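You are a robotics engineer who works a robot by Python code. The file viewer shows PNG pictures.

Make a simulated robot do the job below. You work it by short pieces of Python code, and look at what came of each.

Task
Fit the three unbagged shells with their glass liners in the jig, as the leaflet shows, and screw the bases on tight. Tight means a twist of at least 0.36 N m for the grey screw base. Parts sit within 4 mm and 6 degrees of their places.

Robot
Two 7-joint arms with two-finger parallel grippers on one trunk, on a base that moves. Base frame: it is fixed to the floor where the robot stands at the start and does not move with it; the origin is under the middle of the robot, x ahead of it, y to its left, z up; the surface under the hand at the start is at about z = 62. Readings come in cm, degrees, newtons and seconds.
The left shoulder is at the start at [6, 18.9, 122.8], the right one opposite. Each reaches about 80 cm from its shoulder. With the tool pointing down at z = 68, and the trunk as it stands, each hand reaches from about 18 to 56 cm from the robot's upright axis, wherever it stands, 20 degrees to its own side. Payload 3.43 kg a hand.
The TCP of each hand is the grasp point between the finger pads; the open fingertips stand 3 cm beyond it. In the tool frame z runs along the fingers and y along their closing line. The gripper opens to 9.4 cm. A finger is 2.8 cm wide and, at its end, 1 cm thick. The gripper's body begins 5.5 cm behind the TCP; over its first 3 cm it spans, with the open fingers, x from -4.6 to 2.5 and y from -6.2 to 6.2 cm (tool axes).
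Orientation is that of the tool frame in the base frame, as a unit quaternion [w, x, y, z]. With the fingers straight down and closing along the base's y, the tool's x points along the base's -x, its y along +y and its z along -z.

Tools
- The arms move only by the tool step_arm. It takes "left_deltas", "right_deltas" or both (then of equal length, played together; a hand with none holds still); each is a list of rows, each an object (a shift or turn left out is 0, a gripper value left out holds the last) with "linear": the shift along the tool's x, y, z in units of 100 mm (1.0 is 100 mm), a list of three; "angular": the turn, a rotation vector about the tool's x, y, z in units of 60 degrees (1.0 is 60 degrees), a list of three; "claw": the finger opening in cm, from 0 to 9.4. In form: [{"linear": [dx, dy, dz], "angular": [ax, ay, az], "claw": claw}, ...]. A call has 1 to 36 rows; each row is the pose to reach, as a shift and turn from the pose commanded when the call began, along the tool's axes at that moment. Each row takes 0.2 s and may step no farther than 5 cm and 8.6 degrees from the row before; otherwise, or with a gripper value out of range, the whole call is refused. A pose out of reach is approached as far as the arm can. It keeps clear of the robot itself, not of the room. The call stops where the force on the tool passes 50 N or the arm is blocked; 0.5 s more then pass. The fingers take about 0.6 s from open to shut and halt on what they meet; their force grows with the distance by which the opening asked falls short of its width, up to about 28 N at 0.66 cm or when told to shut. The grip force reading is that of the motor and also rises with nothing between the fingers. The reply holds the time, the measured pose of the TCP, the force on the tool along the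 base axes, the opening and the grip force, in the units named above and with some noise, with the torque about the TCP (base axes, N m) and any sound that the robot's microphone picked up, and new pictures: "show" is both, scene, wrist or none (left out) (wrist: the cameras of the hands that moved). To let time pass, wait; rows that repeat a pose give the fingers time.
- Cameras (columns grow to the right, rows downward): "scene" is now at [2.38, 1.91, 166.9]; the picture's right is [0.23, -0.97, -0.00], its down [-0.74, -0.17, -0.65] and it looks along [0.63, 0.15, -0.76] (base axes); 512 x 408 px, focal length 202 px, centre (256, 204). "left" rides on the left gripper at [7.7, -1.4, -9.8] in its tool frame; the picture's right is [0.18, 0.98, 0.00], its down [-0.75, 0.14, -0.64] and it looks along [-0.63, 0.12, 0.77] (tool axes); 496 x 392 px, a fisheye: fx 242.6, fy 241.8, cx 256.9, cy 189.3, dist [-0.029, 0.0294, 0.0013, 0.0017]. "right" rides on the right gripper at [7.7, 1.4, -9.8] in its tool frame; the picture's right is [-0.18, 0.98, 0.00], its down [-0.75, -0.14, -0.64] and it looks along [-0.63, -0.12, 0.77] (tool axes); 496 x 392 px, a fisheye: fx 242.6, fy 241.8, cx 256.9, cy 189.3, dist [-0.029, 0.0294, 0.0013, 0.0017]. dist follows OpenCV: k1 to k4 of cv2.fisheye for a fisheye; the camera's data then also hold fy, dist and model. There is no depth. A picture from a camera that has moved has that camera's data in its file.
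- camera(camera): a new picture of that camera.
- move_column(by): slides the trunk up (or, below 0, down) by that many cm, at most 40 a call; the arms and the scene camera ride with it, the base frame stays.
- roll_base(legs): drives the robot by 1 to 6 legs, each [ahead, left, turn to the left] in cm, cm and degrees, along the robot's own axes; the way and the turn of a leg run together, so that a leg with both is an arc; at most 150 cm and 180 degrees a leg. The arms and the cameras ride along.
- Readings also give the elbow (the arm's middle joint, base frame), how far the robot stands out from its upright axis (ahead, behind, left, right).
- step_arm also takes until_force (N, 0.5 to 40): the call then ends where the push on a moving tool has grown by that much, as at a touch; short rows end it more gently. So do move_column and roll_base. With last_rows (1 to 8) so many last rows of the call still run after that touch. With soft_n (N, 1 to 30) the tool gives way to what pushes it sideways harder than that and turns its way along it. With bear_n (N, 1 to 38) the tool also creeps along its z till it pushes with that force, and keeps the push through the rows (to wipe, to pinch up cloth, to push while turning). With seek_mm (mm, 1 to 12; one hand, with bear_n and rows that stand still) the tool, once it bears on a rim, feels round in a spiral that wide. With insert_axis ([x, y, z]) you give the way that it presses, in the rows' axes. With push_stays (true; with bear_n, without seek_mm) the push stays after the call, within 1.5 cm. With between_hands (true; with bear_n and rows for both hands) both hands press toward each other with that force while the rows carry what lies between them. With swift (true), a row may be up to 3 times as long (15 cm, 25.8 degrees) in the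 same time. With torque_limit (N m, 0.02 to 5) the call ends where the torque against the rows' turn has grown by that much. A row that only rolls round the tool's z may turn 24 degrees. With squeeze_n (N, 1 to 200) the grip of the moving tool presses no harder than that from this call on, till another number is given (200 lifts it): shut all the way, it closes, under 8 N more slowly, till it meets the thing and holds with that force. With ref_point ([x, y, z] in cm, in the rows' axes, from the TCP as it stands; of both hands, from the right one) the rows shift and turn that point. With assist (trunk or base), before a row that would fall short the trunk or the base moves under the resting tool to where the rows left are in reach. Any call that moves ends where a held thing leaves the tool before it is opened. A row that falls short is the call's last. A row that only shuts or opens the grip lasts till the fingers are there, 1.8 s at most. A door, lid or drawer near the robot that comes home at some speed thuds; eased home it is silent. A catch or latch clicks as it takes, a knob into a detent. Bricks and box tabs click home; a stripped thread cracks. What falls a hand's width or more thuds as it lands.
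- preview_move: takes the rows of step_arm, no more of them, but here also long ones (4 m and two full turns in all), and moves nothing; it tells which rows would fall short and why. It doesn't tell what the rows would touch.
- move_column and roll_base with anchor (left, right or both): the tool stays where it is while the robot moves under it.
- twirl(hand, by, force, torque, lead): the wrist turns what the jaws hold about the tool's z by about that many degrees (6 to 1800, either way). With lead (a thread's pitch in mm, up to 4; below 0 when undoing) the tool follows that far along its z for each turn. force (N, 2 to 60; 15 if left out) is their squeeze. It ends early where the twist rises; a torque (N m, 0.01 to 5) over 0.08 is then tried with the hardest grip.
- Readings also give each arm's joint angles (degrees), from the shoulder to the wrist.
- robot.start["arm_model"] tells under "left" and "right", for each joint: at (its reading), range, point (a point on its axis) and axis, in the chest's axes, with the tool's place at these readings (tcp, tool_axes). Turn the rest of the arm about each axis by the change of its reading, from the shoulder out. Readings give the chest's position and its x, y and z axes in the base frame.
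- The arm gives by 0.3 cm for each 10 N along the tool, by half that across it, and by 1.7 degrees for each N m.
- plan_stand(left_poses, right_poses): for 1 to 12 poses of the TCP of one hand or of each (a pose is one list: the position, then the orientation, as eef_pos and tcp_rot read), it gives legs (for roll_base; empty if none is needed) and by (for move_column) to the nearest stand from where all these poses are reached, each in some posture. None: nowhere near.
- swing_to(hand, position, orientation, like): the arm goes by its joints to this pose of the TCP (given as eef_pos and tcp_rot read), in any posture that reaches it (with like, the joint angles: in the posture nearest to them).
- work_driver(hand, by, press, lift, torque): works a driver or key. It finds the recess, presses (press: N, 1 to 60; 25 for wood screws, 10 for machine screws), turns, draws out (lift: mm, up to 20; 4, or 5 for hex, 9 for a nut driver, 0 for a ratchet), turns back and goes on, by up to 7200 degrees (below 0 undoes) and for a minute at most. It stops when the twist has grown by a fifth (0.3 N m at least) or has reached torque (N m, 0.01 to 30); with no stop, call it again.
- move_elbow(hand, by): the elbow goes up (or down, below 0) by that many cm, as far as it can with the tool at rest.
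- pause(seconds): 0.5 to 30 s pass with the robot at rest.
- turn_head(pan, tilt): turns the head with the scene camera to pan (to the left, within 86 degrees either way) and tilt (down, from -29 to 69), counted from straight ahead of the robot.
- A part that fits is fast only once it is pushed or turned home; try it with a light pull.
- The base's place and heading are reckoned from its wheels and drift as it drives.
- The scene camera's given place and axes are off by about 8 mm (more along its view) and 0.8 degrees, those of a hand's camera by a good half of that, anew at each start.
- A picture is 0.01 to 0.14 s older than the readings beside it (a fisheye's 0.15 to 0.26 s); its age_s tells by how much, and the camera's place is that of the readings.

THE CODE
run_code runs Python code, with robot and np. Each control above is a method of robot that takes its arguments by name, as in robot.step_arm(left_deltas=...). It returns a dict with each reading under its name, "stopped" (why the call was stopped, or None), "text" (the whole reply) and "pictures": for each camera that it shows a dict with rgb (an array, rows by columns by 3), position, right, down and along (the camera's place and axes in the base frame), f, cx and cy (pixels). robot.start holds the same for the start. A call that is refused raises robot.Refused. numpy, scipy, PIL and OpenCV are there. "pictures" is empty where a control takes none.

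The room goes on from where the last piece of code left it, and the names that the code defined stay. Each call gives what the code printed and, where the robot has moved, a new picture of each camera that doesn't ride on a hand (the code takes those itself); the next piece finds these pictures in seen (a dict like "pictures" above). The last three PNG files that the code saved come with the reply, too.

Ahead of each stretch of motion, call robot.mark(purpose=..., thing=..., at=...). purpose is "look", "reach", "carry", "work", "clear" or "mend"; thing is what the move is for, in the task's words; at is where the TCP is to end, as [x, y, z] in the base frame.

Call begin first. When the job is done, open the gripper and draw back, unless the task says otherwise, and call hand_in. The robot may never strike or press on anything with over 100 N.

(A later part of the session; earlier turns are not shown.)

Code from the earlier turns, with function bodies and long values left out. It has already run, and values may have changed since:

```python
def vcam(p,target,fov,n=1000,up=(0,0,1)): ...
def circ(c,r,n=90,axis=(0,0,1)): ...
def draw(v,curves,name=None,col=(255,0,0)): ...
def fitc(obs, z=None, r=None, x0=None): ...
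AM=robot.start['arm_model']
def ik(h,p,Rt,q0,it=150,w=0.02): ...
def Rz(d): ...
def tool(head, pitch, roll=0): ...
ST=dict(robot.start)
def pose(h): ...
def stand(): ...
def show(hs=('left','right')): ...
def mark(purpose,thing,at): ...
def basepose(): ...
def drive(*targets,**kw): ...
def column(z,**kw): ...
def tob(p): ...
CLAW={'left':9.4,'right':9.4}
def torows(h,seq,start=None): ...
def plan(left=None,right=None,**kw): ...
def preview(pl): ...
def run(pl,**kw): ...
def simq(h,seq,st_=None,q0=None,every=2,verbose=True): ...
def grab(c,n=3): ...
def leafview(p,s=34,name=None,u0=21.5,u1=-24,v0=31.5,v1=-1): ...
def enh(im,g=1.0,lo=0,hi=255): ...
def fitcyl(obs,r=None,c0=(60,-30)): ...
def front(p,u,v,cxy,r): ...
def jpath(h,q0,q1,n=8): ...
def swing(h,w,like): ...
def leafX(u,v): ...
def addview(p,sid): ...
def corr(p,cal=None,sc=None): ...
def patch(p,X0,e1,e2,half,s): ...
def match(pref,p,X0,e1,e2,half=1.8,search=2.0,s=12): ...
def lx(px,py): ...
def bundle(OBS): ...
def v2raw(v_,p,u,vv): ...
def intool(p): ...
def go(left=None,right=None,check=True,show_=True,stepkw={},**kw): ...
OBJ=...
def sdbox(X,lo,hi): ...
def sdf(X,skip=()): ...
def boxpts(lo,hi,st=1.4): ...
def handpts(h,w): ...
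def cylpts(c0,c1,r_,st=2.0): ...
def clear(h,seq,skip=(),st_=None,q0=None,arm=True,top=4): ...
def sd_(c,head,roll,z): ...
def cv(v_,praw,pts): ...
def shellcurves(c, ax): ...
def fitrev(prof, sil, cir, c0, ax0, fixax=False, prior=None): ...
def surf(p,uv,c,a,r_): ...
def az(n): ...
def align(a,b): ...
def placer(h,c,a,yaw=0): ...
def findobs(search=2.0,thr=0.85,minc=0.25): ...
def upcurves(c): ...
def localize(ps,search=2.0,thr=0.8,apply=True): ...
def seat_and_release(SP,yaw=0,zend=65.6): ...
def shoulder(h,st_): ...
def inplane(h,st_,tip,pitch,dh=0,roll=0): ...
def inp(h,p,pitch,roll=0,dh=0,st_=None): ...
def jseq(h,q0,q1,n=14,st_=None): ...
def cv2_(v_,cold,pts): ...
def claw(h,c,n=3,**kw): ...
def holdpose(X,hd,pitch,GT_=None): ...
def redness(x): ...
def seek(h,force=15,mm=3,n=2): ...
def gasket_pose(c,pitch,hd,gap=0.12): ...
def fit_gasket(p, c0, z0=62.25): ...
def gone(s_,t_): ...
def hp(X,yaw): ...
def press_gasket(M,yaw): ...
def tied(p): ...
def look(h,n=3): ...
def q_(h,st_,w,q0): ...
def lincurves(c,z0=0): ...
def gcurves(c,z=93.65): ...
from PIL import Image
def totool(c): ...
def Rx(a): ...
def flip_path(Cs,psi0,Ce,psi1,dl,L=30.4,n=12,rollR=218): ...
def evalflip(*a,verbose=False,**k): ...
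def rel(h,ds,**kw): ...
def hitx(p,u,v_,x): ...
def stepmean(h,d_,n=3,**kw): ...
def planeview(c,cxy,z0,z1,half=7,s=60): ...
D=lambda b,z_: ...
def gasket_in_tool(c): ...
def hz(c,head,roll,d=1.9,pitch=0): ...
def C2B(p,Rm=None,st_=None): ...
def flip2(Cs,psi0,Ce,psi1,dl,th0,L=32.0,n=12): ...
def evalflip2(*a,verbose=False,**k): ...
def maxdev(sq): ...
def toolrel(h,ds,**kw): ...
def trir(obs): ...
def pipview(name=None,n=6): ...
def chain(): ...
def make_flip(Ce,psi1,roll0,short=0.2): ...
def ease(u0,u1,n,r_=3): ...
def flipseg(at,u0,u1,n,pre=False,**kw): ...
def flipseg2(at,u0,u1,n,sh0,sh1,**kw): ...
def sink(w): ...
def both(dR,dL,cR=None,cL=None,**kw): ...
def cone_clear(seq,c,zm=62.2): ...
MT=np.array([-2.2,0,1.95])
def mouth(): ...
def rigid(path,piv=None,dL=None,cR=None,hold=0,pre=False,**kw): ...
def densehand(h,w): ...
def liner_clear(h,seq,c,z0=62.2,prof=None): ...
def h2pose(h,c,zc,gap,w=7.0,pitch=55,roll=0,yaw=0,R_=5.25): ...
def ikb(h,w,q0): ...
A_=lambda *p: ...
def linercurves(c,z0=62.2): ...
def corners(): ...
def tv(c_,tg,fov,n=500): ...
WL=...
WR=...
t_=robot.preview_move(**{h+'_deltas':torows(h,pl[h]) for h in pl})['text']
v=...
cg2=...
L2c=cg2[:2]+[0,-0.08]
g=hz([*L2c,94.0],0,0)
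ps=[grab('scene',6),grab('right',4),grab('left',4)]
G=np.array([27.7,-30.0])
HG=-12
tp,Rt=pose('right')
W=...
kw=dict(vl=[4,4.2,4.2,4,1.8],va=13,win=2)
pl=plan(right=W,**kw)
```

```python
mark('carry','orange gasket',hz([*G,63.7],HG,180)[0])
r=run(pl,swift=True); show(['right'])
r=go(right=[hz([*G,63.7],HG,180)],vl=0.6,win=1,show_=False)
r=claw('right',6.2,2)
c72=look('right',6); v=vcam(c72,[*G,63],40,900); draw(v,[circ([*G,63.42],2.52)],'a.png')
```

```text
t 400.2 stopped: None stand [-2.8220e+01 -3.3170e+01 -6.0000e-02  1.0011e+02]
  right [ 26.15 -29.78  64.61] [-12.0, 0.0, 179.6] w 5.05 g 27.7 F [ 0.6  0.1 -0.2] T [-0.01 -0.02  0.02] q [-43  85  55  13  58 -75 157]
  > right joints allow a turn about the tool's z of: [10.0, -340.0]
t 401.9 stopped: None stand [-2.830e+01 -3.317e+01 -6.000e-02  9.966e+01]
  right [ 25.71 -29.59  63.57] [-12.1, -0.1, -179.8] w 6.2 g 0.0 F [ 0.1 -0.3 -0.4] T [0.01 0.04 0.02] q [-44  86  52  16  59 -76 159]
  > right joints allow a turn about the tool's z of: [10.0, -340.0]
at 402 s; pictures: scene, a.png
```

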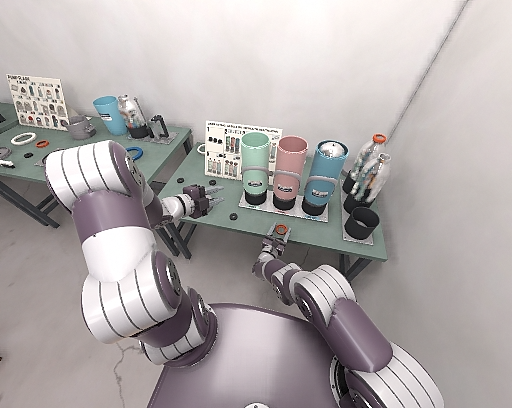

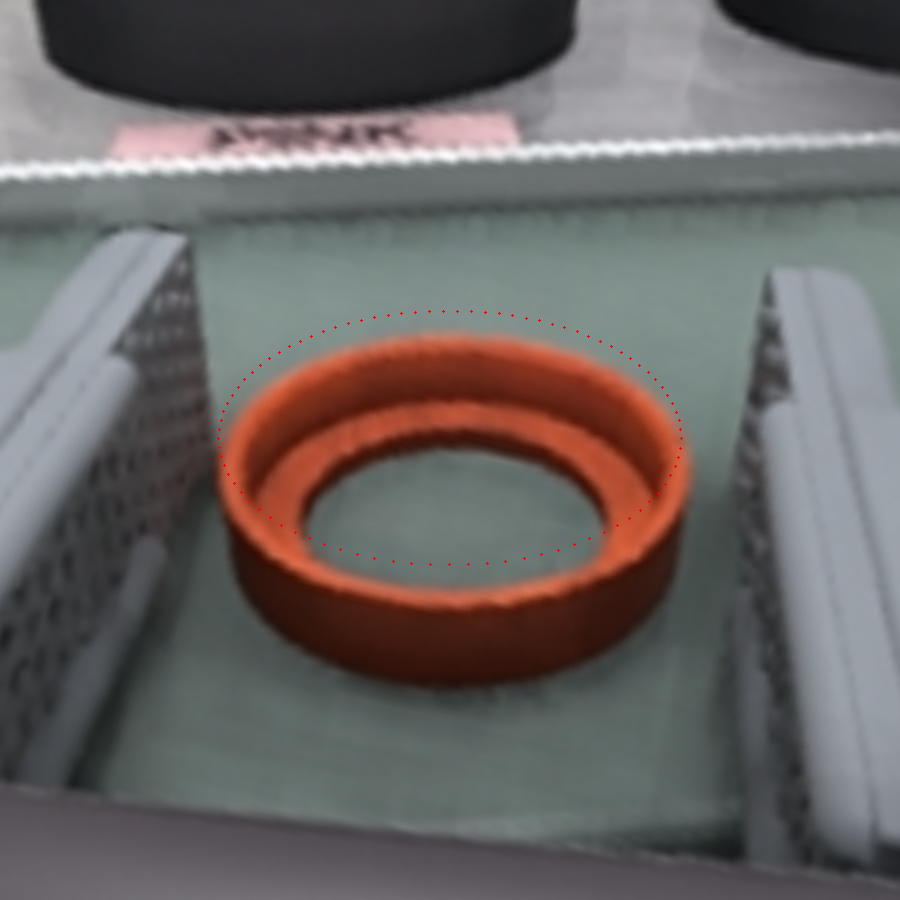

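```python
gf=fitc([(v,[(218,480),(692,475),(452,333),(455,611),(290,570),(615,572),(285,376),(620,374)])],z=63.42); print(gf); G=gf[0][:2]
st_=stand(); stF=(st_[0],st_[1],st_[2],109.6)
def flip3(S0,h0,S1,h1,dl,L=32.1,n=12,th0=0):
    Rs_,Ls_=[],[]
    for u in np.linspace(0,1,n+1):
        A=Rz(h0+(h1-h0)*u)@Rx(th0+(180-th0)*u); C=np.array(S0)*(1-u)+np.array(S1)*u
        Rs_.append((C+A@[-1.9,0,L/2],A@tool(0,0,0),4.5)); Ls_.append((C+A@(Rz(dl)@[-1.9,0,-L/2]),A@tool(dl,0,0),1.0))
    return Rs_,Ls_
def liner_env(seq,which=None):
    best={}
    for p,Rm,_ in seq:
        X=np.array([p+Rm@[x_,0,1.9] for x_ in np.arange(7,27,1.5)])
        for n_,d_ in sdf(X).items(): best[n_]=min(best.get(n_,99),d_.min()-5.25)
    return sorted([(round(float(v_),1),k_) for k_,v_ in best.items()])[:3]
for S0,h0,dl in [((24,-36,90.5),-22,36),((26,-36,90.5),-15,32),((26,-33,90.5),-12,30)]:
    Rs_,Ls_=flip3(S0,h0,(G[0],G[1]-0.25,87.5),-12,dl)
    print(S0,h0,dl,liner_env(Rs_))
    for h,seq,q0 in (('right',Rs_,[-20,30,40,90,40,-70,-20]),('left',Ls_,[-40,90,20,50,60,-80,-30])):
        Cb=np.array([stF[0],stF[1],stF[3]]); q=ik(h,Rz(stF[2]).T@(seq[0][0]-Cb),Rz(stF[2]).T@seq[0][1],q0,it=60)[0]; print('   start q',q.round())
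        clear(h,seq,st_=stF,q0=q,top=2)
```

```text
(array([ 27.08, -30.  ,  63.42,   2.51]), np.float64(0.025))
(24, -36, 90.5) -22 36 [(4.4, 'pink'), (6.2, 'mint'), (8.3, 'blue')]
   start q [-44.  24.  33. 100.  67. -81. -21.]
right clearance [(5.0, 'hand', 'table', 12), (8.7, 'hand', 'pink', 12)]
   ik err 0.0 min margin 11 min|J6| 77 end q [-44  93  42  22  58 -77 161]
   start q [-48.  86.  30.  53.  62. -85.  -9.]
left clearance [(2.9, 'hand', 'table', 2), (5.6, 'hand', 'mint', 6)]
   ik err 0.42 min margin 0 min|J6| 71 end q [   1    7   70   73  -53  -71 -157]
(26, -36, 90.5) -15 32 [(4.0, 'pink'), (5.8, 'mint'), (7.6, 'blue')]
   start q [-39.  22.  34. 102.  56. -77. -18.]
right clearance [(5.0, 'hand', 'table', 12), (8.7, 'hand', 'pink', 12)]
   ik err 0.0 min margin 11 min|J6| 77 end q [-44  93  41  23  58 -78 161]
   start q [-46.  90.  25.  50.  64. -83. -13.]
left clearance [(2.6, 'hand', 'table', 2), (5.5, 'hand', 'mint', 6)]
   ik err 0.03 min margin 0 min|J6| 72 end q [  -1    8   66   80  -46  -72 -162]
(26, -33, 90.5) -12 30 [(4.5, 'pink'), (5.3, 'mint'), (7.7, 'blue')]
   start q [-42.  24.  33.  99.  56. -76. -19.]
right clearance [(5.0, 'hand', 'table', 12), (8.7, 'hand', 'pink', 12)]
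   ik err 0.0 min margin 11 min|J6| 76 end q [-44  93  41  23  58 -78 161]
   start q [-43.  87.  29.  52.  62. -85. -10.]
left clearance [(3.1, 'hand', 'table', 2), (5.6, 'hand', 'mint', 6)]
   ik err 0.0 min margin 0 min|J6| 71 end q [  -2    8   66   81  -43  -71 -163]
at 402 s; pictures: none, as the robot has not moved
```

```python
def evalF(S0,h0,S1,h1,dl,stF,verbose=False):
    Rs_,Ls_=flip3(S0,h0,S1,h1,dl); o=[liner_env(Rs_)[0]]
    for h,seq,q0 in (('right',Rs_,[-20,30,40,90,40,-70,-20]),('left',Ls_,[-40,90,20,50,60,-80,-30])):
        Cb=np.array([stF[0],stF[1],stF[3]]); q=ik(h,Rz(stF[2]).T@(seq[0][0]-Cb),Rz(stF[2]).T@seq[0][1],q0,it=60)[0]
        res=simq(h,seq,stF,q,verbose=verbose); Q=np.array([r_[0] for r_ in res]); rg=np.array(AM[h]['range']); mg=np.minimum(Q-rg[:,0],rg[:,1]-Q).min(0)
        o.append((round(float(max(r_[1]+r_[2] for r_ in res)),1),int(mg.min()),'J%d'%(mg.argmin()+1)))
    return o
for cz in (104,107):
  for S0,h0,h1,dl in [((26,-36,90.5),-10,-22,22),((28,-36,90.5),-5,-22,20),((28,-38,90.5),0,-22,22),((28,-38,90.5),0,-20,26)]:
    print(cz,S0,h0,h1,dl,evalF(S0,h0,(G[0],G[1]-0.25,87),h1,dl,(st_[0],st_[1],st_[2],cz)))
```

```text
104 (26, -36, 90.5) -10 -22 22 [(3.5, 'pink'), (0.0, 17, 'J7'), (0.0, 6, 'J6')]
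104 (28, -36, 90.5) -5 -22 20 [(3.1, 'pink'), (0.0, 17, 'J7'), (0.0, 8, 'J6')]
104 (28, -38, 90.5) 0 -22 22 [(3.2, 'pink'), (0.0, 16, 'J7'), (0.0, 3, 'J6')]
104 (28, -38, 90.5) 0 -20 26 [(3.4, 'pink'), (0.0, 15, 'J7'), (0.0, 0, 'J6')]
107 (26, -36, 90.5) -10 -22 22 [(3.5, 'pink'), (0.0, 18, 'J7'), (0.0, 6, 'J6')]
107 (28, -36, 90.5) -5 -22 20 [(3.1, 'pink'), (0.0, 18, 'J7'), (0.0, 7, 'J6')]
107 (28, -38, 90.5) 0 -22 22 [(3.2, 'pink'), (0.0, 18, 'J7'), (0.0, 3, 'J6')]
107 (28, -38, 90.5) 0 -20 26 [(3.4, 'pink'), (0.0, 16, 'J7'), (0.0, 0, 'J6')]
at 402 s; pictures: none, as the robot has not moved
```

```python
tp,Rt=pose('right'); tl,Rl=pose('left'); f=Rt[:,2].copy(); f[2]=0
L2c=np.array([49.65,-64.1])
WR=[(tp+[0,0,2.0]-0.7*f,Rt,6.4),(A_(22.5,-38,71),tool(-9,0,140),6.6),(A_(23,-51,81),tool(-4,0,75),6.6),(A_(31,-62.5,92),tool(0,0,15),6.6),(*hz([40,-64.1,94.25],0,0),6.6),(*hz([45.5,-64.1,94.25],0,0),6.6)]
WL=[(tl,Rl,3),(A_(17,-8,89),tool(-22,17,55),3),(A_(17.5,-12,81),tool(-10,8,30),3),(A_(18,-17,73),tool(2,1,6),3),(A_(18,-18.5,70.5),tool(5,0,0),3),(A_(18,-19,70),tool(5,0,0),3)]
kw=dict(vl=[1.5,4.5,5,5,4.2,3],va=13,win=2)
pl=plan(right=WR,left=WL,**kw); print(len(pl['right']))
for h in pl: clear(h,pl[h][1:],top=4)
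t_=robot.preview_move(**{h+'_deltas':torows(h,pl[h]) for h in pl})['text']; print(t_)
```

```text
20
left clearance [(6.6, 'hand', 'table', 18), (15.7, 'wrist', 'table', 18), (16.4, 'hand', 'mint', 11), (17.4, 'hand', 'pink', 18)]
   ik err 0.0 min margin 10 min|J6| 62 end q [ -18   55   70   70   24 -103    6]
right clearance [(-0.5, 'hand', 'liner2', 18), (1.3, 'hand', 'table', 0), (7.0, 'wrist', 'table', 0), (8.2, 'hand', 'wallR', 18)]
   ik err 0.0 min margin 13 min|J6| 51 end q [ 15  42  33  64 -19 -51  12]
every row is in reach
at 402 s; pictures: scene
```

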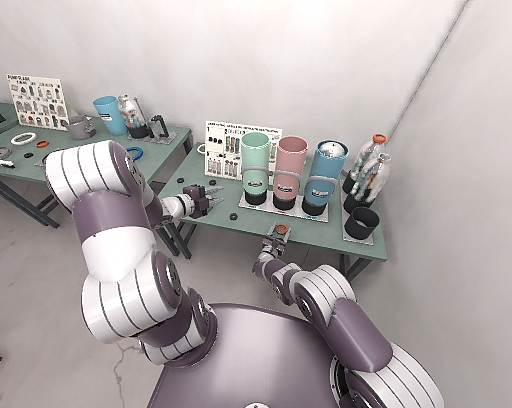

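```python
OBJ['gasket']=(G[0],G[1],2.56,62.2,63.45)
WR=[(tp+[0,0,2.6]-1.2*f,Rt,6.6)]+WR[1:]
pl=plan(right=WR,left=WL,**kw)
print([round(float(sdf(densehand('right',w_)@Rm.T+p)['gasket'].min()),1) for p,Rm,w_ in pl['right'][:6]])
t_=robot.preview_move(**{h+'_deltas':torows(h,pl[h]) for h in pl})['text']; print(t_)
if 'every row' in t_:
    mark('reach','glass liner',hz([*L2c,94.25],0,0,2.0)[0])
    r=run(pl,swift=True); show()
    c73=look('right',6); v=vcam(c73,[*L2c,93.4],36,900); v['rgb']=enh(v['rgb'],1.5); draw(v,[circ([*L2c,94.35],2.22),circ([*L2c,92.6],2.22)],'a.png')
```

```text
[0.5, 0.5, 1.3, 2.0, 2.7, 4.6]
every row is in reach
t 407.2 stopped: None stand [-2.817e+01 -3.322e+01 -6.000e-02  9.961e+01]
  left [ 18.01 -19.36  70.  ] [5.2, -0.1, 0.1] w 3.0 g 0.1 F [0.5 0.6 0.1] T [0.   0.01 0.01] q [ -18   58   64   75   25 -105    7]
  right [ 43.2  -64.16  94.28] [0.3, -0.2, 0.4] w 6.65 g 0.0 F [0.8 0.8 0.2] T [0.01 0.01 0.03] q [ 15  34  52  50 -21 -47  15]
  > left joints allow a turn about the tool's z of: [180.0, -170.0] / right joints allow a turn about the tool's z of: [160.0, -190.0]
at 407 s; pictures: scene, a.png
```

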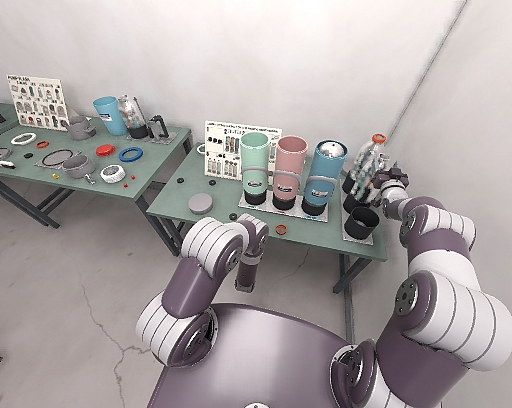

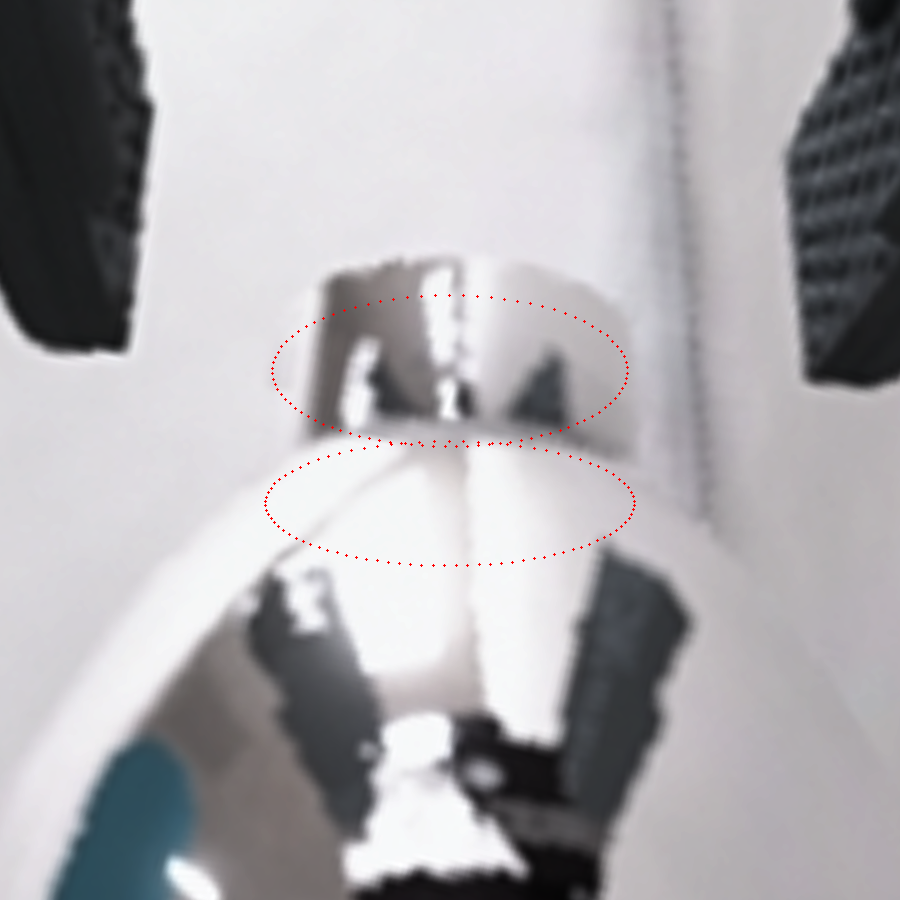

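```python
L2c=np.array([49.6,-64.15])
g=hz([*L2c,94.45],0,0,2.0)
r=go(right=[(g[0]-[1.0,0,0],g[1],6.0),(*g,5.4)],vl=1.6,win=2)
r=claw('right',3.0,2)
ca=look('right',4)
mark('carry','glass liner',hz([26,-36,106.6],-12,0)[0])
if 4.38<ST['right_width']<4.56:
    r=column(stand()[3]+7.5); show(['right'])
    cb=look('right',4)
    va_=vcam(totool(ca),[0,0,2],45,600,up=(-1,0,0)); vb_=vcam(totool(cb),[0,0,2],45,600,up=(-1,0,0))
    Image.fromarray(np.hstack([va_['rgb'],vb_['rgb']])).save('a.png')
```

```text
t 408.9 stopped: None stand [-2.815e+01 -3.322e+01 -6.000e-02  9.961e+01]
  right [ 47.93 -64.23  94.27] [0.0, 0.5, -0.2] w 5.39 g 0.1 F [-0.8  0.8  0.6] T [-0.02 -0.02  0.01] q [ 13  45  42  40 -21 -39  17]
  > right joints allow a turn about the tool's z of: [150.0, -200.0]
t 409.7 stopped: None stand [-2.817e+01 -3.322e+01 -6.000e-02  9.961e+01]
  right [ 47.9  -64.24  94.29] [-0.2, 0.0, -0.1] w 4.39 g 28.1 F [-0.3  0.1  1.3] T [-0.02  0.02 -0.03] q [ 13  45  42  40 -21 -39  16]
  > right joints allow a turn about the tool's z of: [150.0, -200.0]
t 411.2 stopped: None stand [-2.7940e+01 -3.3310e+01 -6.0000e-02  1.0705e+02]
  right [ 47.88 -64.19 101.62] [-0.2, 0.5, -0.1] w 4.39 g 28.0 F [-0.5 -0.7 -3.5] T [0.   0.09 0.  ] q [ 13  45  41  41 -21 -39  17]
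at 411 s; pictures: scene, a.png
```

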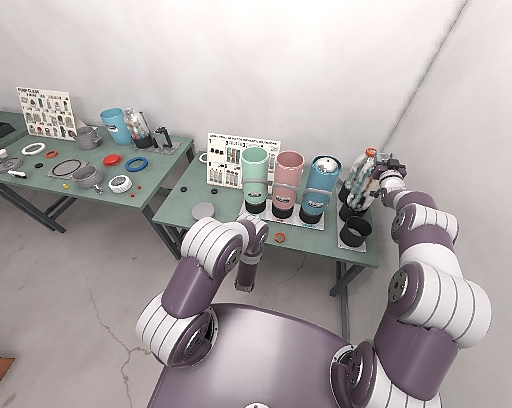

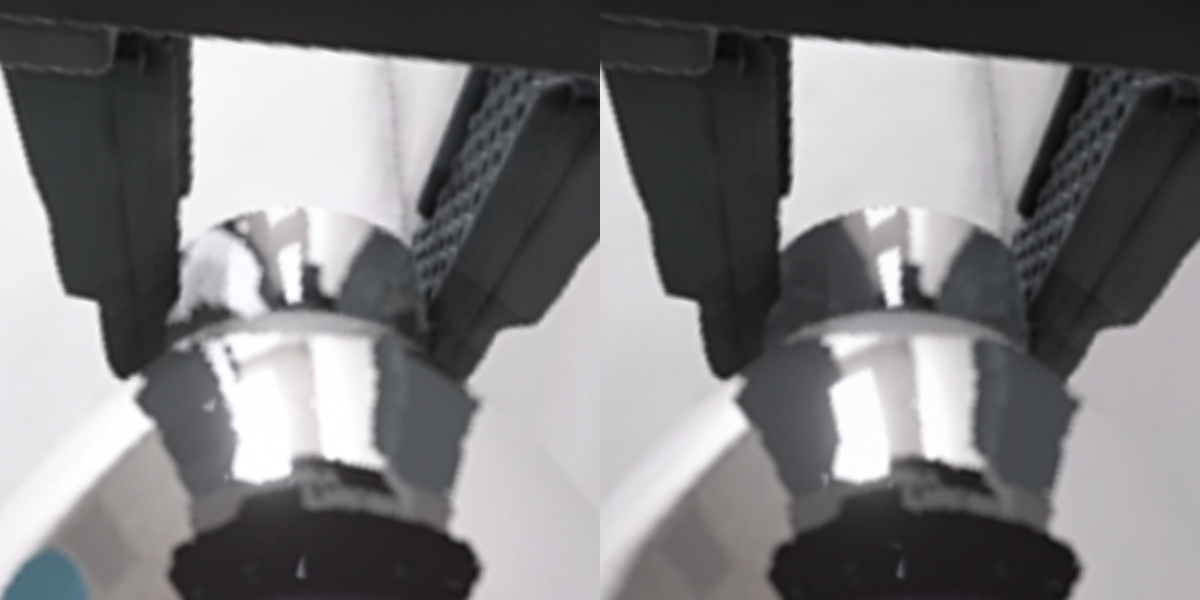

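```python
OBJ.pop('liner2',None)
tp,Rt=pose('right'); tl,Rl=pose('left')
S0=np.array([26.0,-36.0]); H0=-12; DL=20
gR=hz([*S0,106.6],H0,0); gL=hz([*S0,72.2],H0+DL,0)
WR=[(tp+[0,0,5.2],Rt),(A_(40,-63.5,107.3),tool(0,0,0)),(A_(28.5,-59,107.2),tool(-4,0,0)),(A_(24.5,-47,106.9),tool(-9,0,0)),gR]
WL=[(tl,Rl,3),(tl+[0.5,-2,-1.5],Rl,3),(A_(20,-27,73),tool(6,0,0),3),(A_(23,-34,72.2),tool(8,0,0),3),(*gL,3)]
kw=dict(vl=[2.2,3,3.5,3.5,3],va=5,win=3)
pl=plan(right=WR,left=WL,**kw); print(len(pl['right']),liner_env(pl['right'][3:]))
for rr,rl in list(zip(pl['right'],pl['left']))[::2]: print('tip',(rr[0]+rr[1]@[31.7,0,1.9]).round(1),'left',rl[0].round(1))
for h in pl: clear(h,pl[h][1:],top=3)
t_=robot.preview_move(**{h+'_deltas':torows(h,pl[h]) for h in pl})['text']; print(t_)
Rs_,Ls_=flip3((*S0,90.5),H0,(G[0],G[1]-0.25,87),-22,DL,n=24)
ex={'right':[pl['right'][i] for i in (3,8,12,-1)]+Rs_,'left':[pl['left'][i] for i in (3,8,12,-1)]+Ls_}
print('flip:',robot.preview_move(**{h+'_deltas':torows(h,ex[h]) for h in ex})['text'])
```

```text
19 [(1.7, 'rack2'), (2.8, 'rack1'), (4.8, 'liner3')]
tip [ 49.5 -64.2  70.3] left [ 18.1 -19.2  77.5]
tip [ 49.2 -64.2  73. ] left [ 18.1 -19.3  77.4]
tip [ 46.1 -63.9  75.2] left [ 18.3 -20.1  76.8]
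tip [ 40.3 -62.7  75.5] left [ 18.8 -22.2  75.5]
tip [ 33.9 -60.3  75.5] left [ 19.6 -25.3  73.9]
tip [ 29.5 -55.9  75.4] left [ 20.8 -28.8  72.8]
tip [ 27.3 -49.6  75.3] left [ 22.4 -32.5  72.4]
tip [ 26.3 -43.4  75.1] left [ 23.4 -34.8  72.2]
tip [ 26.1 -38.1  75. ] left [ 23.9 -35.9  72.2]
tip [ 26.  -36.   74.9] left [ 24.1 -36.3  72.2]
left clearance [(6.9, 'hand', 'table', 17), (7.4, 'hand', 'gasket', 17), (10.9, 'hand', 'blue', 17)]
   ik err 0.0 min margin 10 min|J6| 83 end q [-44  80  44  44  52 -83  -9]
right clearance [(8.1, 'hand', 'wallR', 0), (8.6, 'hand', 'blue', 0), (8.9, 'arm', 'wallR', 1)]
   ik err 0.0 min margin 20 min|J6| 38 end q [-39  18  32 106  53 -75 -19]
every row is in reach
flip: every row is in reach
at 411 s; pictures: scene
```

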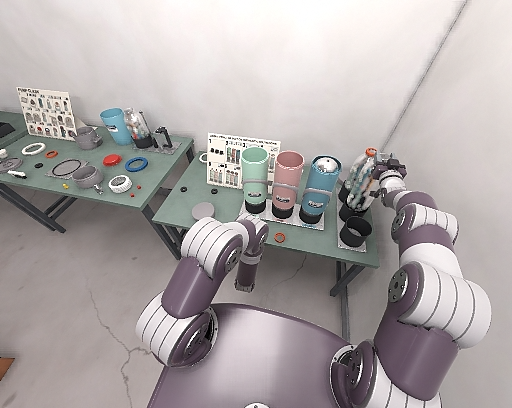

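```python
r=run(pl); show()
cl2=look('left',8); t2=totool(cl2); tl,Rl=pose('left'); tp,Rt=pose('right')
pb=Rl.T@(tp+Rt@[30.8,0,1.9]-tl); print('expected pip base in left tool',pb.round(2))
v=vcam(t2,[-2.6,0,2],24,800,up=(-1,0,0)); w2=ST['left_width']/2
draw(v,[circ(pb,0.45,axis=(1,0,0))]+[np.array([[x_,y_,z_] for z_ in np.arange(0,3.01,0.25)]) for x_ in(-1.35,) for y_ in(-w2,w2)],'a.png')
```

```text
t 415.6 stopped: None stand [-2.8150e+01 -3.3300e+01 -6.0000e-02  1.0823e+02]
  left [ 24.01 -36.24  72.1 ] [7.8, -0.1, -0.1] w 3.0 g 0.0 F [ 0.1 -0.4 -0.3] T [-0.01  0.03 -0.01] q [-43  85  37  47  52 -84  -8]
  right [ 24.54 -35.51 106.65] [-12.0, -0.2, -0.0] w 4.39 g 28.4 F [-0.3 -0.4 -3.7] T [0.02 0.08 0.02] q [-38   5  59  86  54 -71 -24]
  > left joints allow a turn about the tool's z of: [90.0, -180.0] / right joints allow a turn about the tool's z of: [210.0, -150.0]
expected pip base in left tool [-3.76 -0.05  2.53]
at 416 s; pictures: scene, a.png
```

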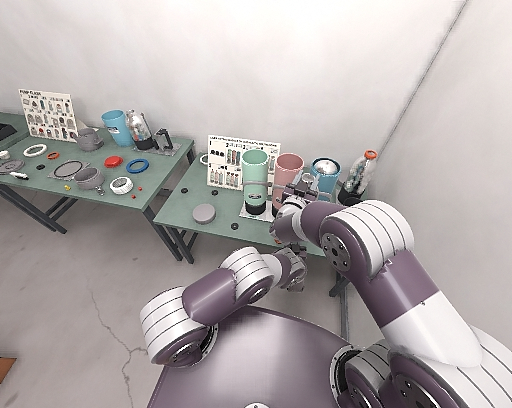

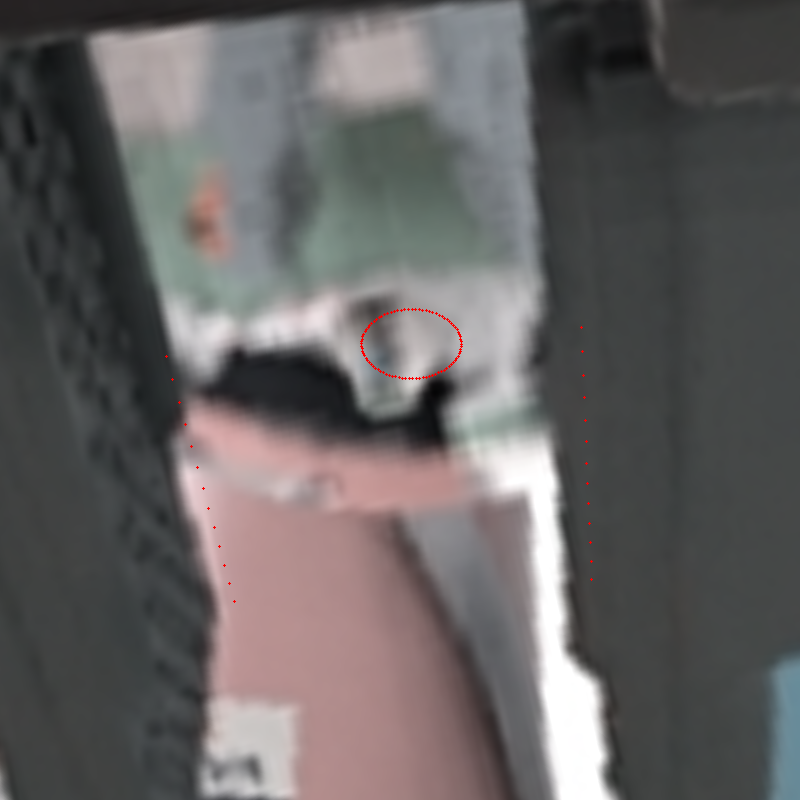

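```python
mark('reach','glass liner',tl+[0,0,2.4])
xs=[0.5,1.0,1.5,1.9,2.15,2.4,2.65,2.9,3.1]
r=toolrel('left',[(-x_,-0.03,min(0.55,0.4*x_),max(1.8,3.0-0.9*x_)) for x_ in xs],until_force=2.5)
if r['stopped']:
    r=toolrel('left',[(-0.1,0,0,1.3),(-0.25,0,0,0.72),(-0.35,0,0,0.72),(-0.35,0,0,0.72),(-0.35,0,0,0.72)]); chain()
    pv0=pipview('a.png')
```

```text
t 417.9 stopped: stopped in row 7 (left hand): the force on the tool changed by as much as was asked; the commanded pose now lies on the row's line, as far along as the tool got stand [-2.8200e+01 -3.3340e+01 -6.0000e-02  1.0925e+02]
  left [ 24.57 -36.12  74.37] [8.0, -0.0, 0.0] w 1.79 g 0.0 F [ 0.1 -0.1 -1.6] T [-0.02  0.01  0.02] q [-43  79  50  37  52 -81 -12]
  > left joints allow a turn about the tool's z of: [0.0, -120.0] / stopped in row 7 (left hand): the force on the tool changed by as much as was asked; the commanded pose now lies on the row's line, as far along as the tool got
t 418.9 stopped: None stand [-2.8200e+01 -3.3340e+01 -6.0000e-02  1.0925e+02]
  left [ 24.56 -36.23  74.64] [8.0, 0.5, -0.0] w 0.96 g 17.7 F [-0.2  0.4 -2.6] T [-0.06  0.09 -0.04] q [-43  78  50  37  52 -80 -12]
  > left joints allow a turn about the tool's z of: [0.0, -110.0]
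left F(tool) [ 1.9 -0.1 -0. ] right F(tool) [-2.6 -0.4  0.4] right T(tool) [-0.01 -0.05 -0.1 ] sumF [ 0.2 -0.5  0.7] left in right frame [32.19 -0.67 -0.05] w 0.96 4.39
at 419 s; pictures: scene, a.png
```

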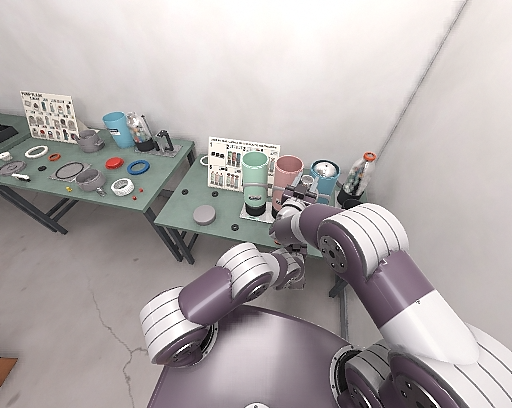

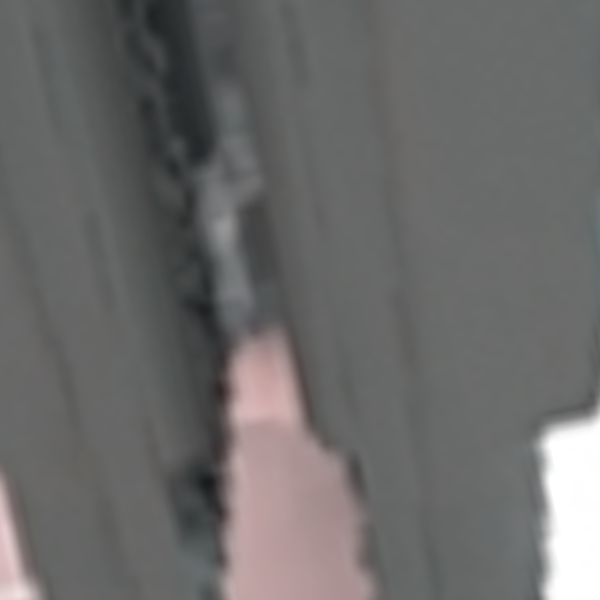

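```python
ft=make_flip((G[0],G[1]-0.25,87.5),-22,0,short=0.9)
us=list(ease(0,1,30)); s0=ft(0)
t_=robot.preview_move(right_deltas=torows('right',[ft(u)[0] for u in us],s0[0][:2]),left_deltas=torows('left',[ft(u)[1] for u in us],s0[1][:2]))['text']; print(t_)
print(liner_env([ft(u)[0] for u in us]))
for h,i in(('right',0),('left',1)): clear(h,[ft(u)[i] for u in us],top=2)
if 'every row' in t_:
    mark('carry','glass liner',ft(1)[0][0])
    r=flipseg(ft,0,0.5,16)
```

```text
psi0 -12.0 th0 -0.2 C0 [ 26.4 -35.9  90.7] fix deg 0.26
every row is in reach
[(3.1, 'pink'), (5.1, 'mint'), (7.2, 'blue')]
right clearance [(4.4, 'hand', 'table', 27), (5.5, 'hand', 'gasket', 25)]
   ik err 0.0 min margin 19 min|J6| 72 end q [-47 101  27  23  71 -80 153]
left clearance [(3.9, 'hand', 'table', 5), (4.6, 'hand', 'mint', 15)]
   ik err 0.0 min margin 8 min|J6| 73 end q [  -1    9   66   82  -43  -73 -164]
t 422.7 stopped: None stand [-2.8080e+01 -3.3260e+01 -6.0000e-02  1.0929e+02]
  left [ 29.69 -17.48  88.85] [-16.4, -20.6, 90.1] w 0.87 g 15.6 F [-0.1  2.6 -4.7] T [0.06 0.05 0.06] q [   4   56   63   51  -20 -101  -86]
  right [ 20.   -48.15  89.06] [-17.9, -0.1, 90.7] w 4.39 g 27.8 F [-0.1 -3.2  0.1] T [ 0.46 -0.17 -0.21] q [-24  18  93  62  42 -86  86]
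  > left joints allow a turn about the tool's z of: [80.0, -260.0] / right joints allow a turn about the tool's z of: [80.0, -270.0]
left F(tool) [ 3.6 -3.3 -2.1] right F(tool) [-3.4 -0.6  1. ] right T(tool) [-0.03 -0.21  0.49] sumF [ 0.1  0.1 -4.4] left in right frame [32.16 -0.59 -0.2 ] w 0.87 4.39
at 423 s; pictures: scene
```

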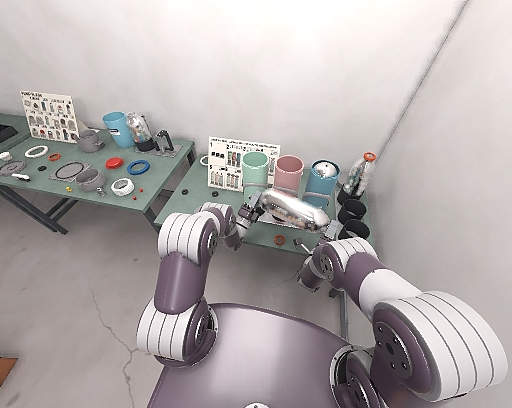

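```python
def ft2(u):
    a_,b_=ft(u); dz_=np.array([0,0,4.4*max(0,(u-0.5)/0.5)]); return (a_[0]+dz_,a_[1],None),(b_[0]+dz_,b_[1],None)
us=list(ease(0.5,1,16)); s0=ft2(0.5)
t_=robot.preview_move(right_deltas=torows('right',[ft2(u)[0] for u in us],s0[0][:2]),left_deltas=torows('left',[ft2(u)[1] for u in us],s0[1][:2]))['text']; print(t_)
if 'every row' in t_:
    r=flipseg2(ft2,0.5,1.0,16,0.05,0.2)
    tp,Rt=pose('right'); tl,Rl=pose('left'); print('neck',(tp+1.9*Rt[:,2]).round(2),'pip',(tl+1.9*Rl[:,2]).round(2))
    c74=look('right',6); v=vcam(c74,tp+1.9*Rt[:,2]-[0,0,2],60,900); draw(v,[circ(tp+Rt@[-0.2,0,1.9],2.2)],'a.png')
```

```text
every row is in reach
t 426.3 stopped: None stand [-2.8100e+01 -3.3120e+01 -6.0000e-02  1.0957e+02]
  left [ 25.51 -28.71 107.83] [-41.9, -2.1, -179.0] w 0.84 g 14.7 F [ 0.1 -1.5 10.1] T [-0.16 -0.19  0.06] q [  -1   -3   70   81  -44  -68 -159]
  right [ 25.01 -29.5   75.43] [-22.0, 0.6, -180.0] w 4.39 g 27.5 F [  0.4   0.8 -15.5] T [-0.01  0.19 -0.04] q [-47  85  50  15  72 -79 151]
  > left joints allow a turn about the tool's z of: [20.0, -340.0] / right joints allow a turn about the tool's z of: [10.0, -330.0]
left F(tool) [10.7  0.5  0.4] right F(tool) [-14.9  -0.8   0.4] right T(tool) [-0.04 -0.17 -0.08] sumF [ 0.1  0.  -4.2] left in right frame [32.4  -0.92 -0.2 ] w 0.84 4.39
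neck [ 26.77 -30.21  75.41] pip [ 26.93 -29.98 107.9 ]
at 426 s; pictures: scene, a.png
```

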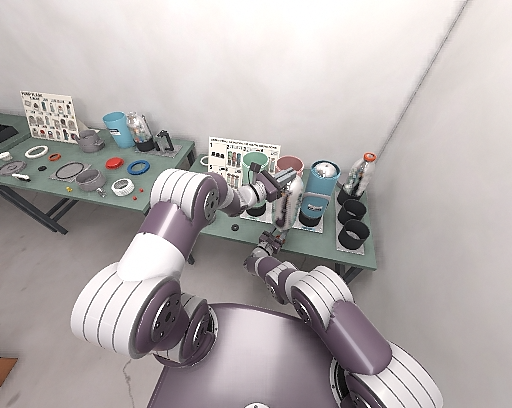

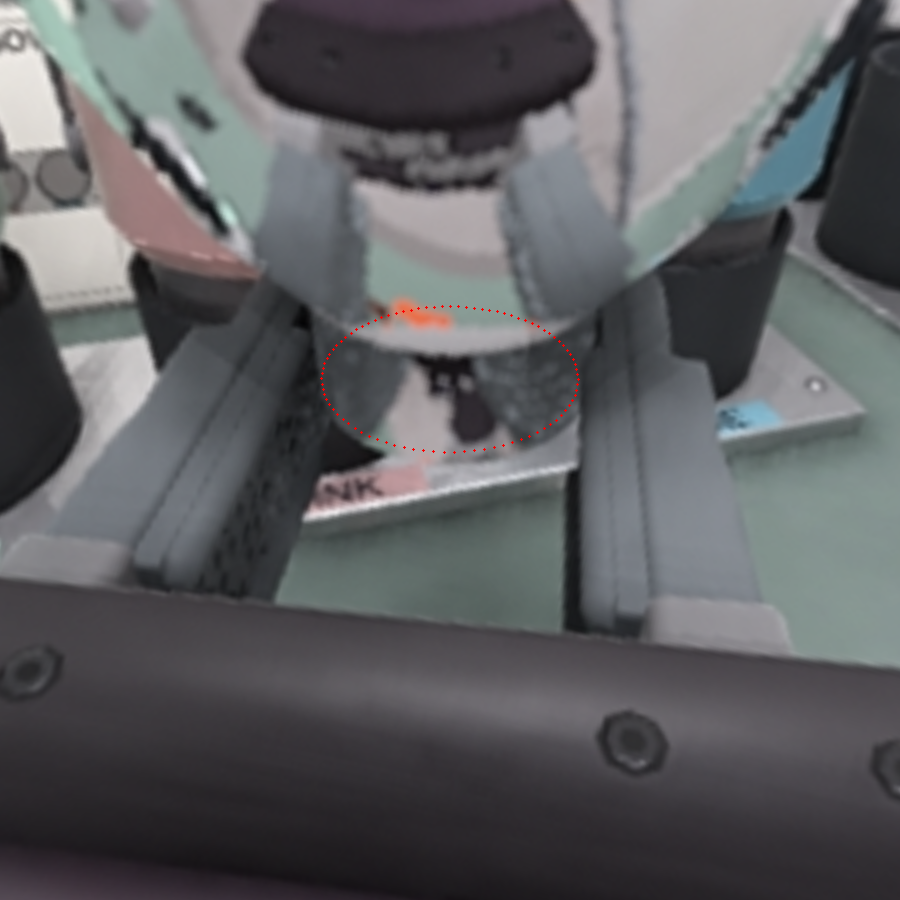

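```python
import inspect
show()
print(CLAW, G, MT)
```

```text
t 426.3 stopped: None stand [-2.8100e+01 -3.3120e+01 -6.0000e-02  1.0957e+02]
  left [ 25.51 -28.71 107.83] [-41.9, -2.1, -179.0] w 0.84 g 14.7 F [ 0.1 -1.5 10.1] T [-0.16 -0.19  0.06] q [  -1   -3   70   81  -44  -68 -159]
  right [ 25.01 -29.5   75.43] [-22.0, 0.6, -180.0] w 4.39 g 27.5 F [  0.4   0.8 -15.5] T [-0.01  0.19 -0.04] q [-47  85  50  15  72 -79 151]
  > left joints allow a turn about the tool's z of: [20.0, -340.0] / right joints allow a turn about the tool's z of: [10.0, -330.0]
{'left': 0.72, 'right': 3.0} [ 27.08 -30.  ] [-2.2   0.    1.95]
at 426 s; pictures: none, as the robot has not moved
```

```python
from PIL import Image
a=grab('scene',3); b=grab('right',3); c=grab('left',3)
def up(p,s=2): 
    im=Image.fromarray(np.clip(p['rgb'],0,255).astype(np.uint8)); return im.resize((im.width*s,im.height*s),Image.LANCZOS)
up(a).save('s.png'); up(b).save('r.png'); up(c).save('l.png')
chain()
print(mouth())
```

```text
left F(tool) [10.7  0.5  0.4] right F(tool) [-14.9  -0.8   0.4] right T(tool) [-0.04 -0.17 -0.08] sumF [ 0.1  0.  -4.2] left in right frame [32.4  -0.92 -0.2 ] w 0.84 4.39
[ 26.79833528 -30.22318259  73.20807863]
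at 426 s; pictures: s.png, r.png, l.png
```

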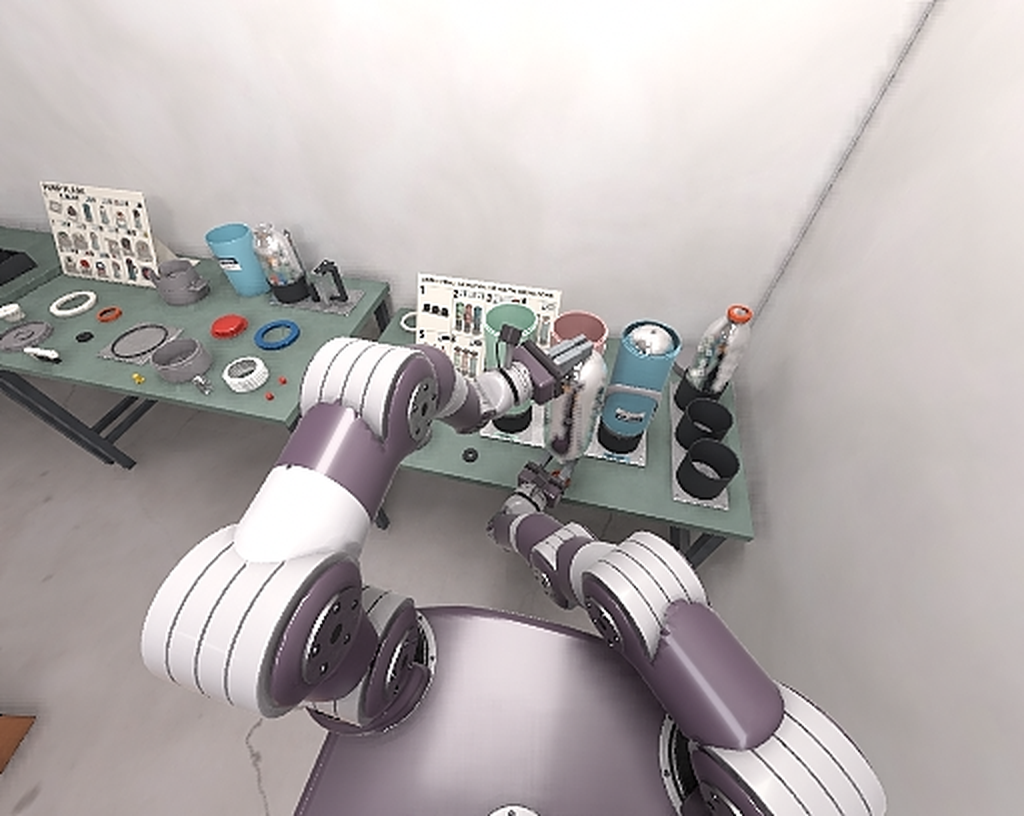

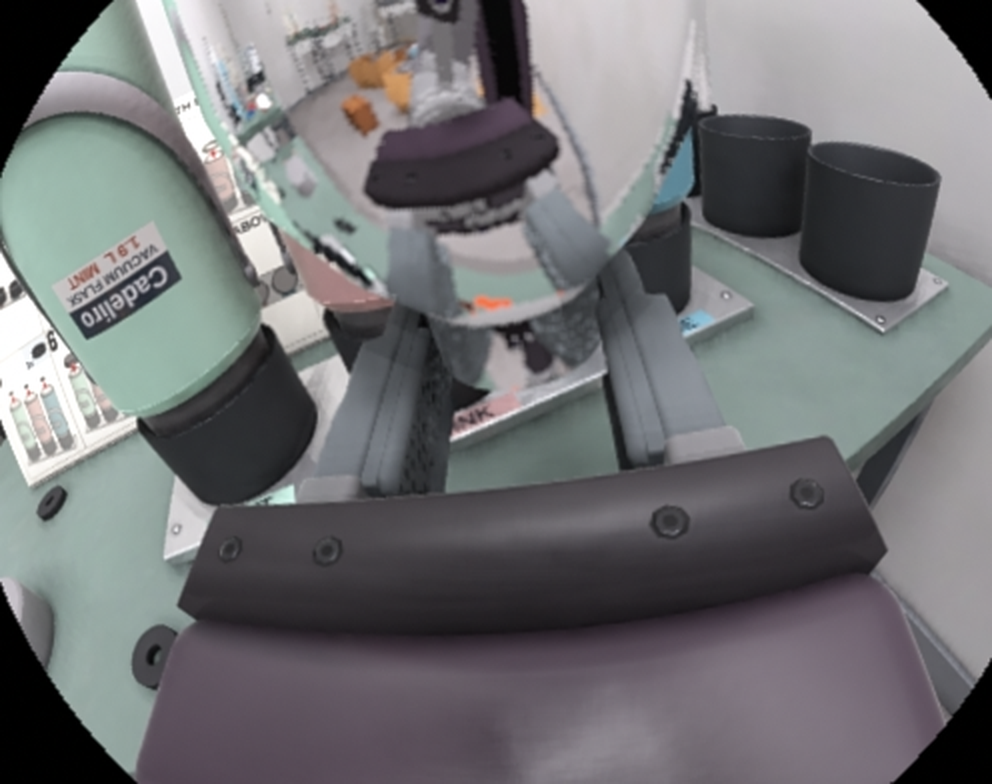

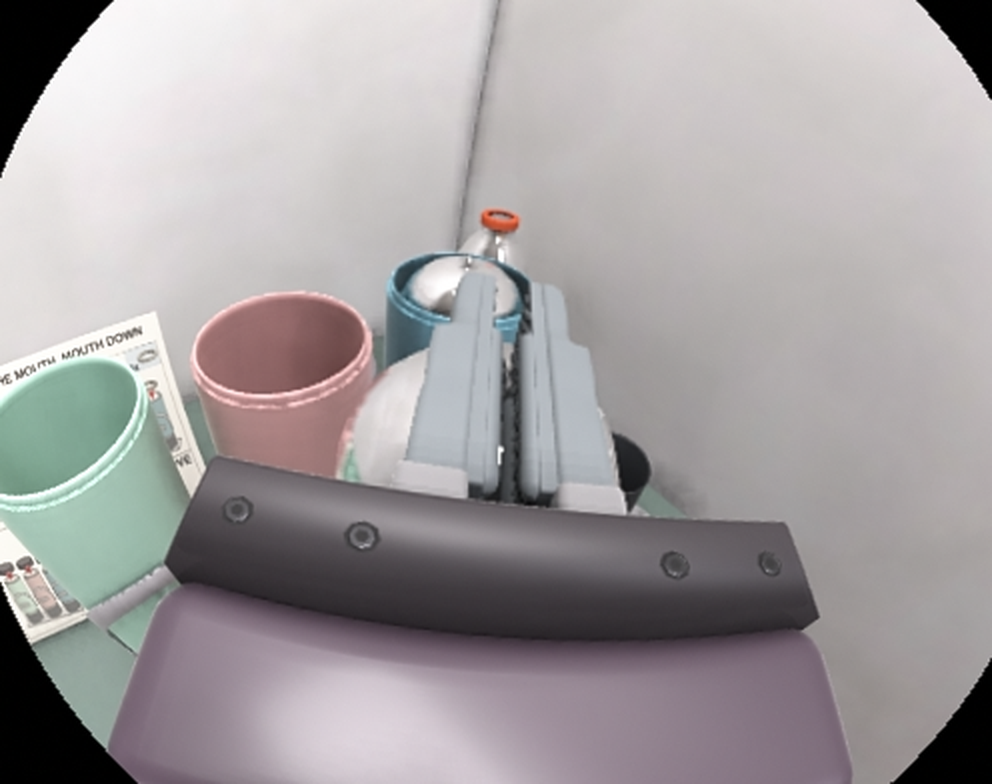

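```python
mark('carry','glass liner',hz([*G,66.6],-22,180)[0])
r=column(stand()[3]-8.5); ST.pop('left_mean force',None); ST.pop('right_mean force',None); show(); chain()
ws=[4.55+0.34*i for i in range(0,8)]+[7.25]*3
dl=[0.87*sink(w_)-0.2*min(1,(i+1)/3) for i,w_ in enumerate(ws)]
print(np.round(dl,2))
r=both([(0,0,0)]*len(ws),[(0,0,-z_) for z_ in dl],cR=ws); chain()
c80=look('right',8); v=vcam(c80,[*G,64.3],40,900); v['rgb']=enh(v['rgb'],0.8)
tp,Rt=pose('right'); draw(v,[circ([*G,63.42],2.52),circ(mouth(),2.2,axis=Rt[:,0])],'a.png'); print(mouth())
```

```text
t 427.9 stopped: None stand [-2.819e+01 -3.314e+01 -6.000e-02  1.012e+02]
  left [ 25.56 -28.8   99.38] [-42.1, -2.1, -179.1] w 0.85 g 14.6 F [-0.9 -0.8 12.1] T [-0.2  -0.16 -0.05] q [  -1   -3   71   80  -45  -68 -159]
  right [ 25.11 -29.58  67.02] [-21.9, 0.6, -179.9] w 4.39 g 27.8 F [ -0.4   0.5 -15.8] T [0.07 0.26 0.01] q [-47  85  50  15  72 -79 151]
left F(tool) [12.1  1.   0.3] right F(tool) [-15.8  -0.3  -0.4] right T(tool) [ 0.01 -0.27 -0.03] sumF [-1.3 -0.3 -3.7] left in right frame [32.36 -0.94 -0.24] w 0.85 4.39
[0.06 0.21 0.36 0.57 0.79 1.01 1.22 1.44 1.64 1.64 1.64]
t 428.8 stopped: stopped in row 1 (left hand): the held thing left the tool; the commanded pose is now the measured one stand [-2.8180e+01 -3.3140e+01 -6.0000e-02  1.0119e+02]
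  left [ 25.46 -28.68  98.8 ] [-42.1, -1.8, -179.2] w 1.16 g 0.1 F [ 0.1 -0.3  1.4] T [-0.03  0.01  0.  ] q [  -1   -2   71   80  -45  -68 -159]
  right [ 25.14 -29.4   67.42] [-21.9, 0.6, -179.5] w 4.95 g 11.6 F [ 1.1  1.3 -6.8] T [-0.01  0.11 -0.01] q [-47  84  50  15  72 -79 151]
  > left joints allow a turn about the tool's z of: [20.0, -340.0] / right joints allow a turn about the tool's z of: [10.0, -330.0] / stopped in row 1 (left hand): the held thing left the tool; the commanded pose is now the measured one
left F(tool) [1.4 0.1 0.3] right F(tool) [-6.8 -1.5  0.6] right T(tool) [-0.01 -0.1  -0.05] sumF [ 1.2  1.  -5.4] left in right frame [31.37 -1.06 -0.28] w 1.16 4.95
[ 26.9390669  -30.104763    65.20108372]
at 429 s; pictures: scene, a.png
```

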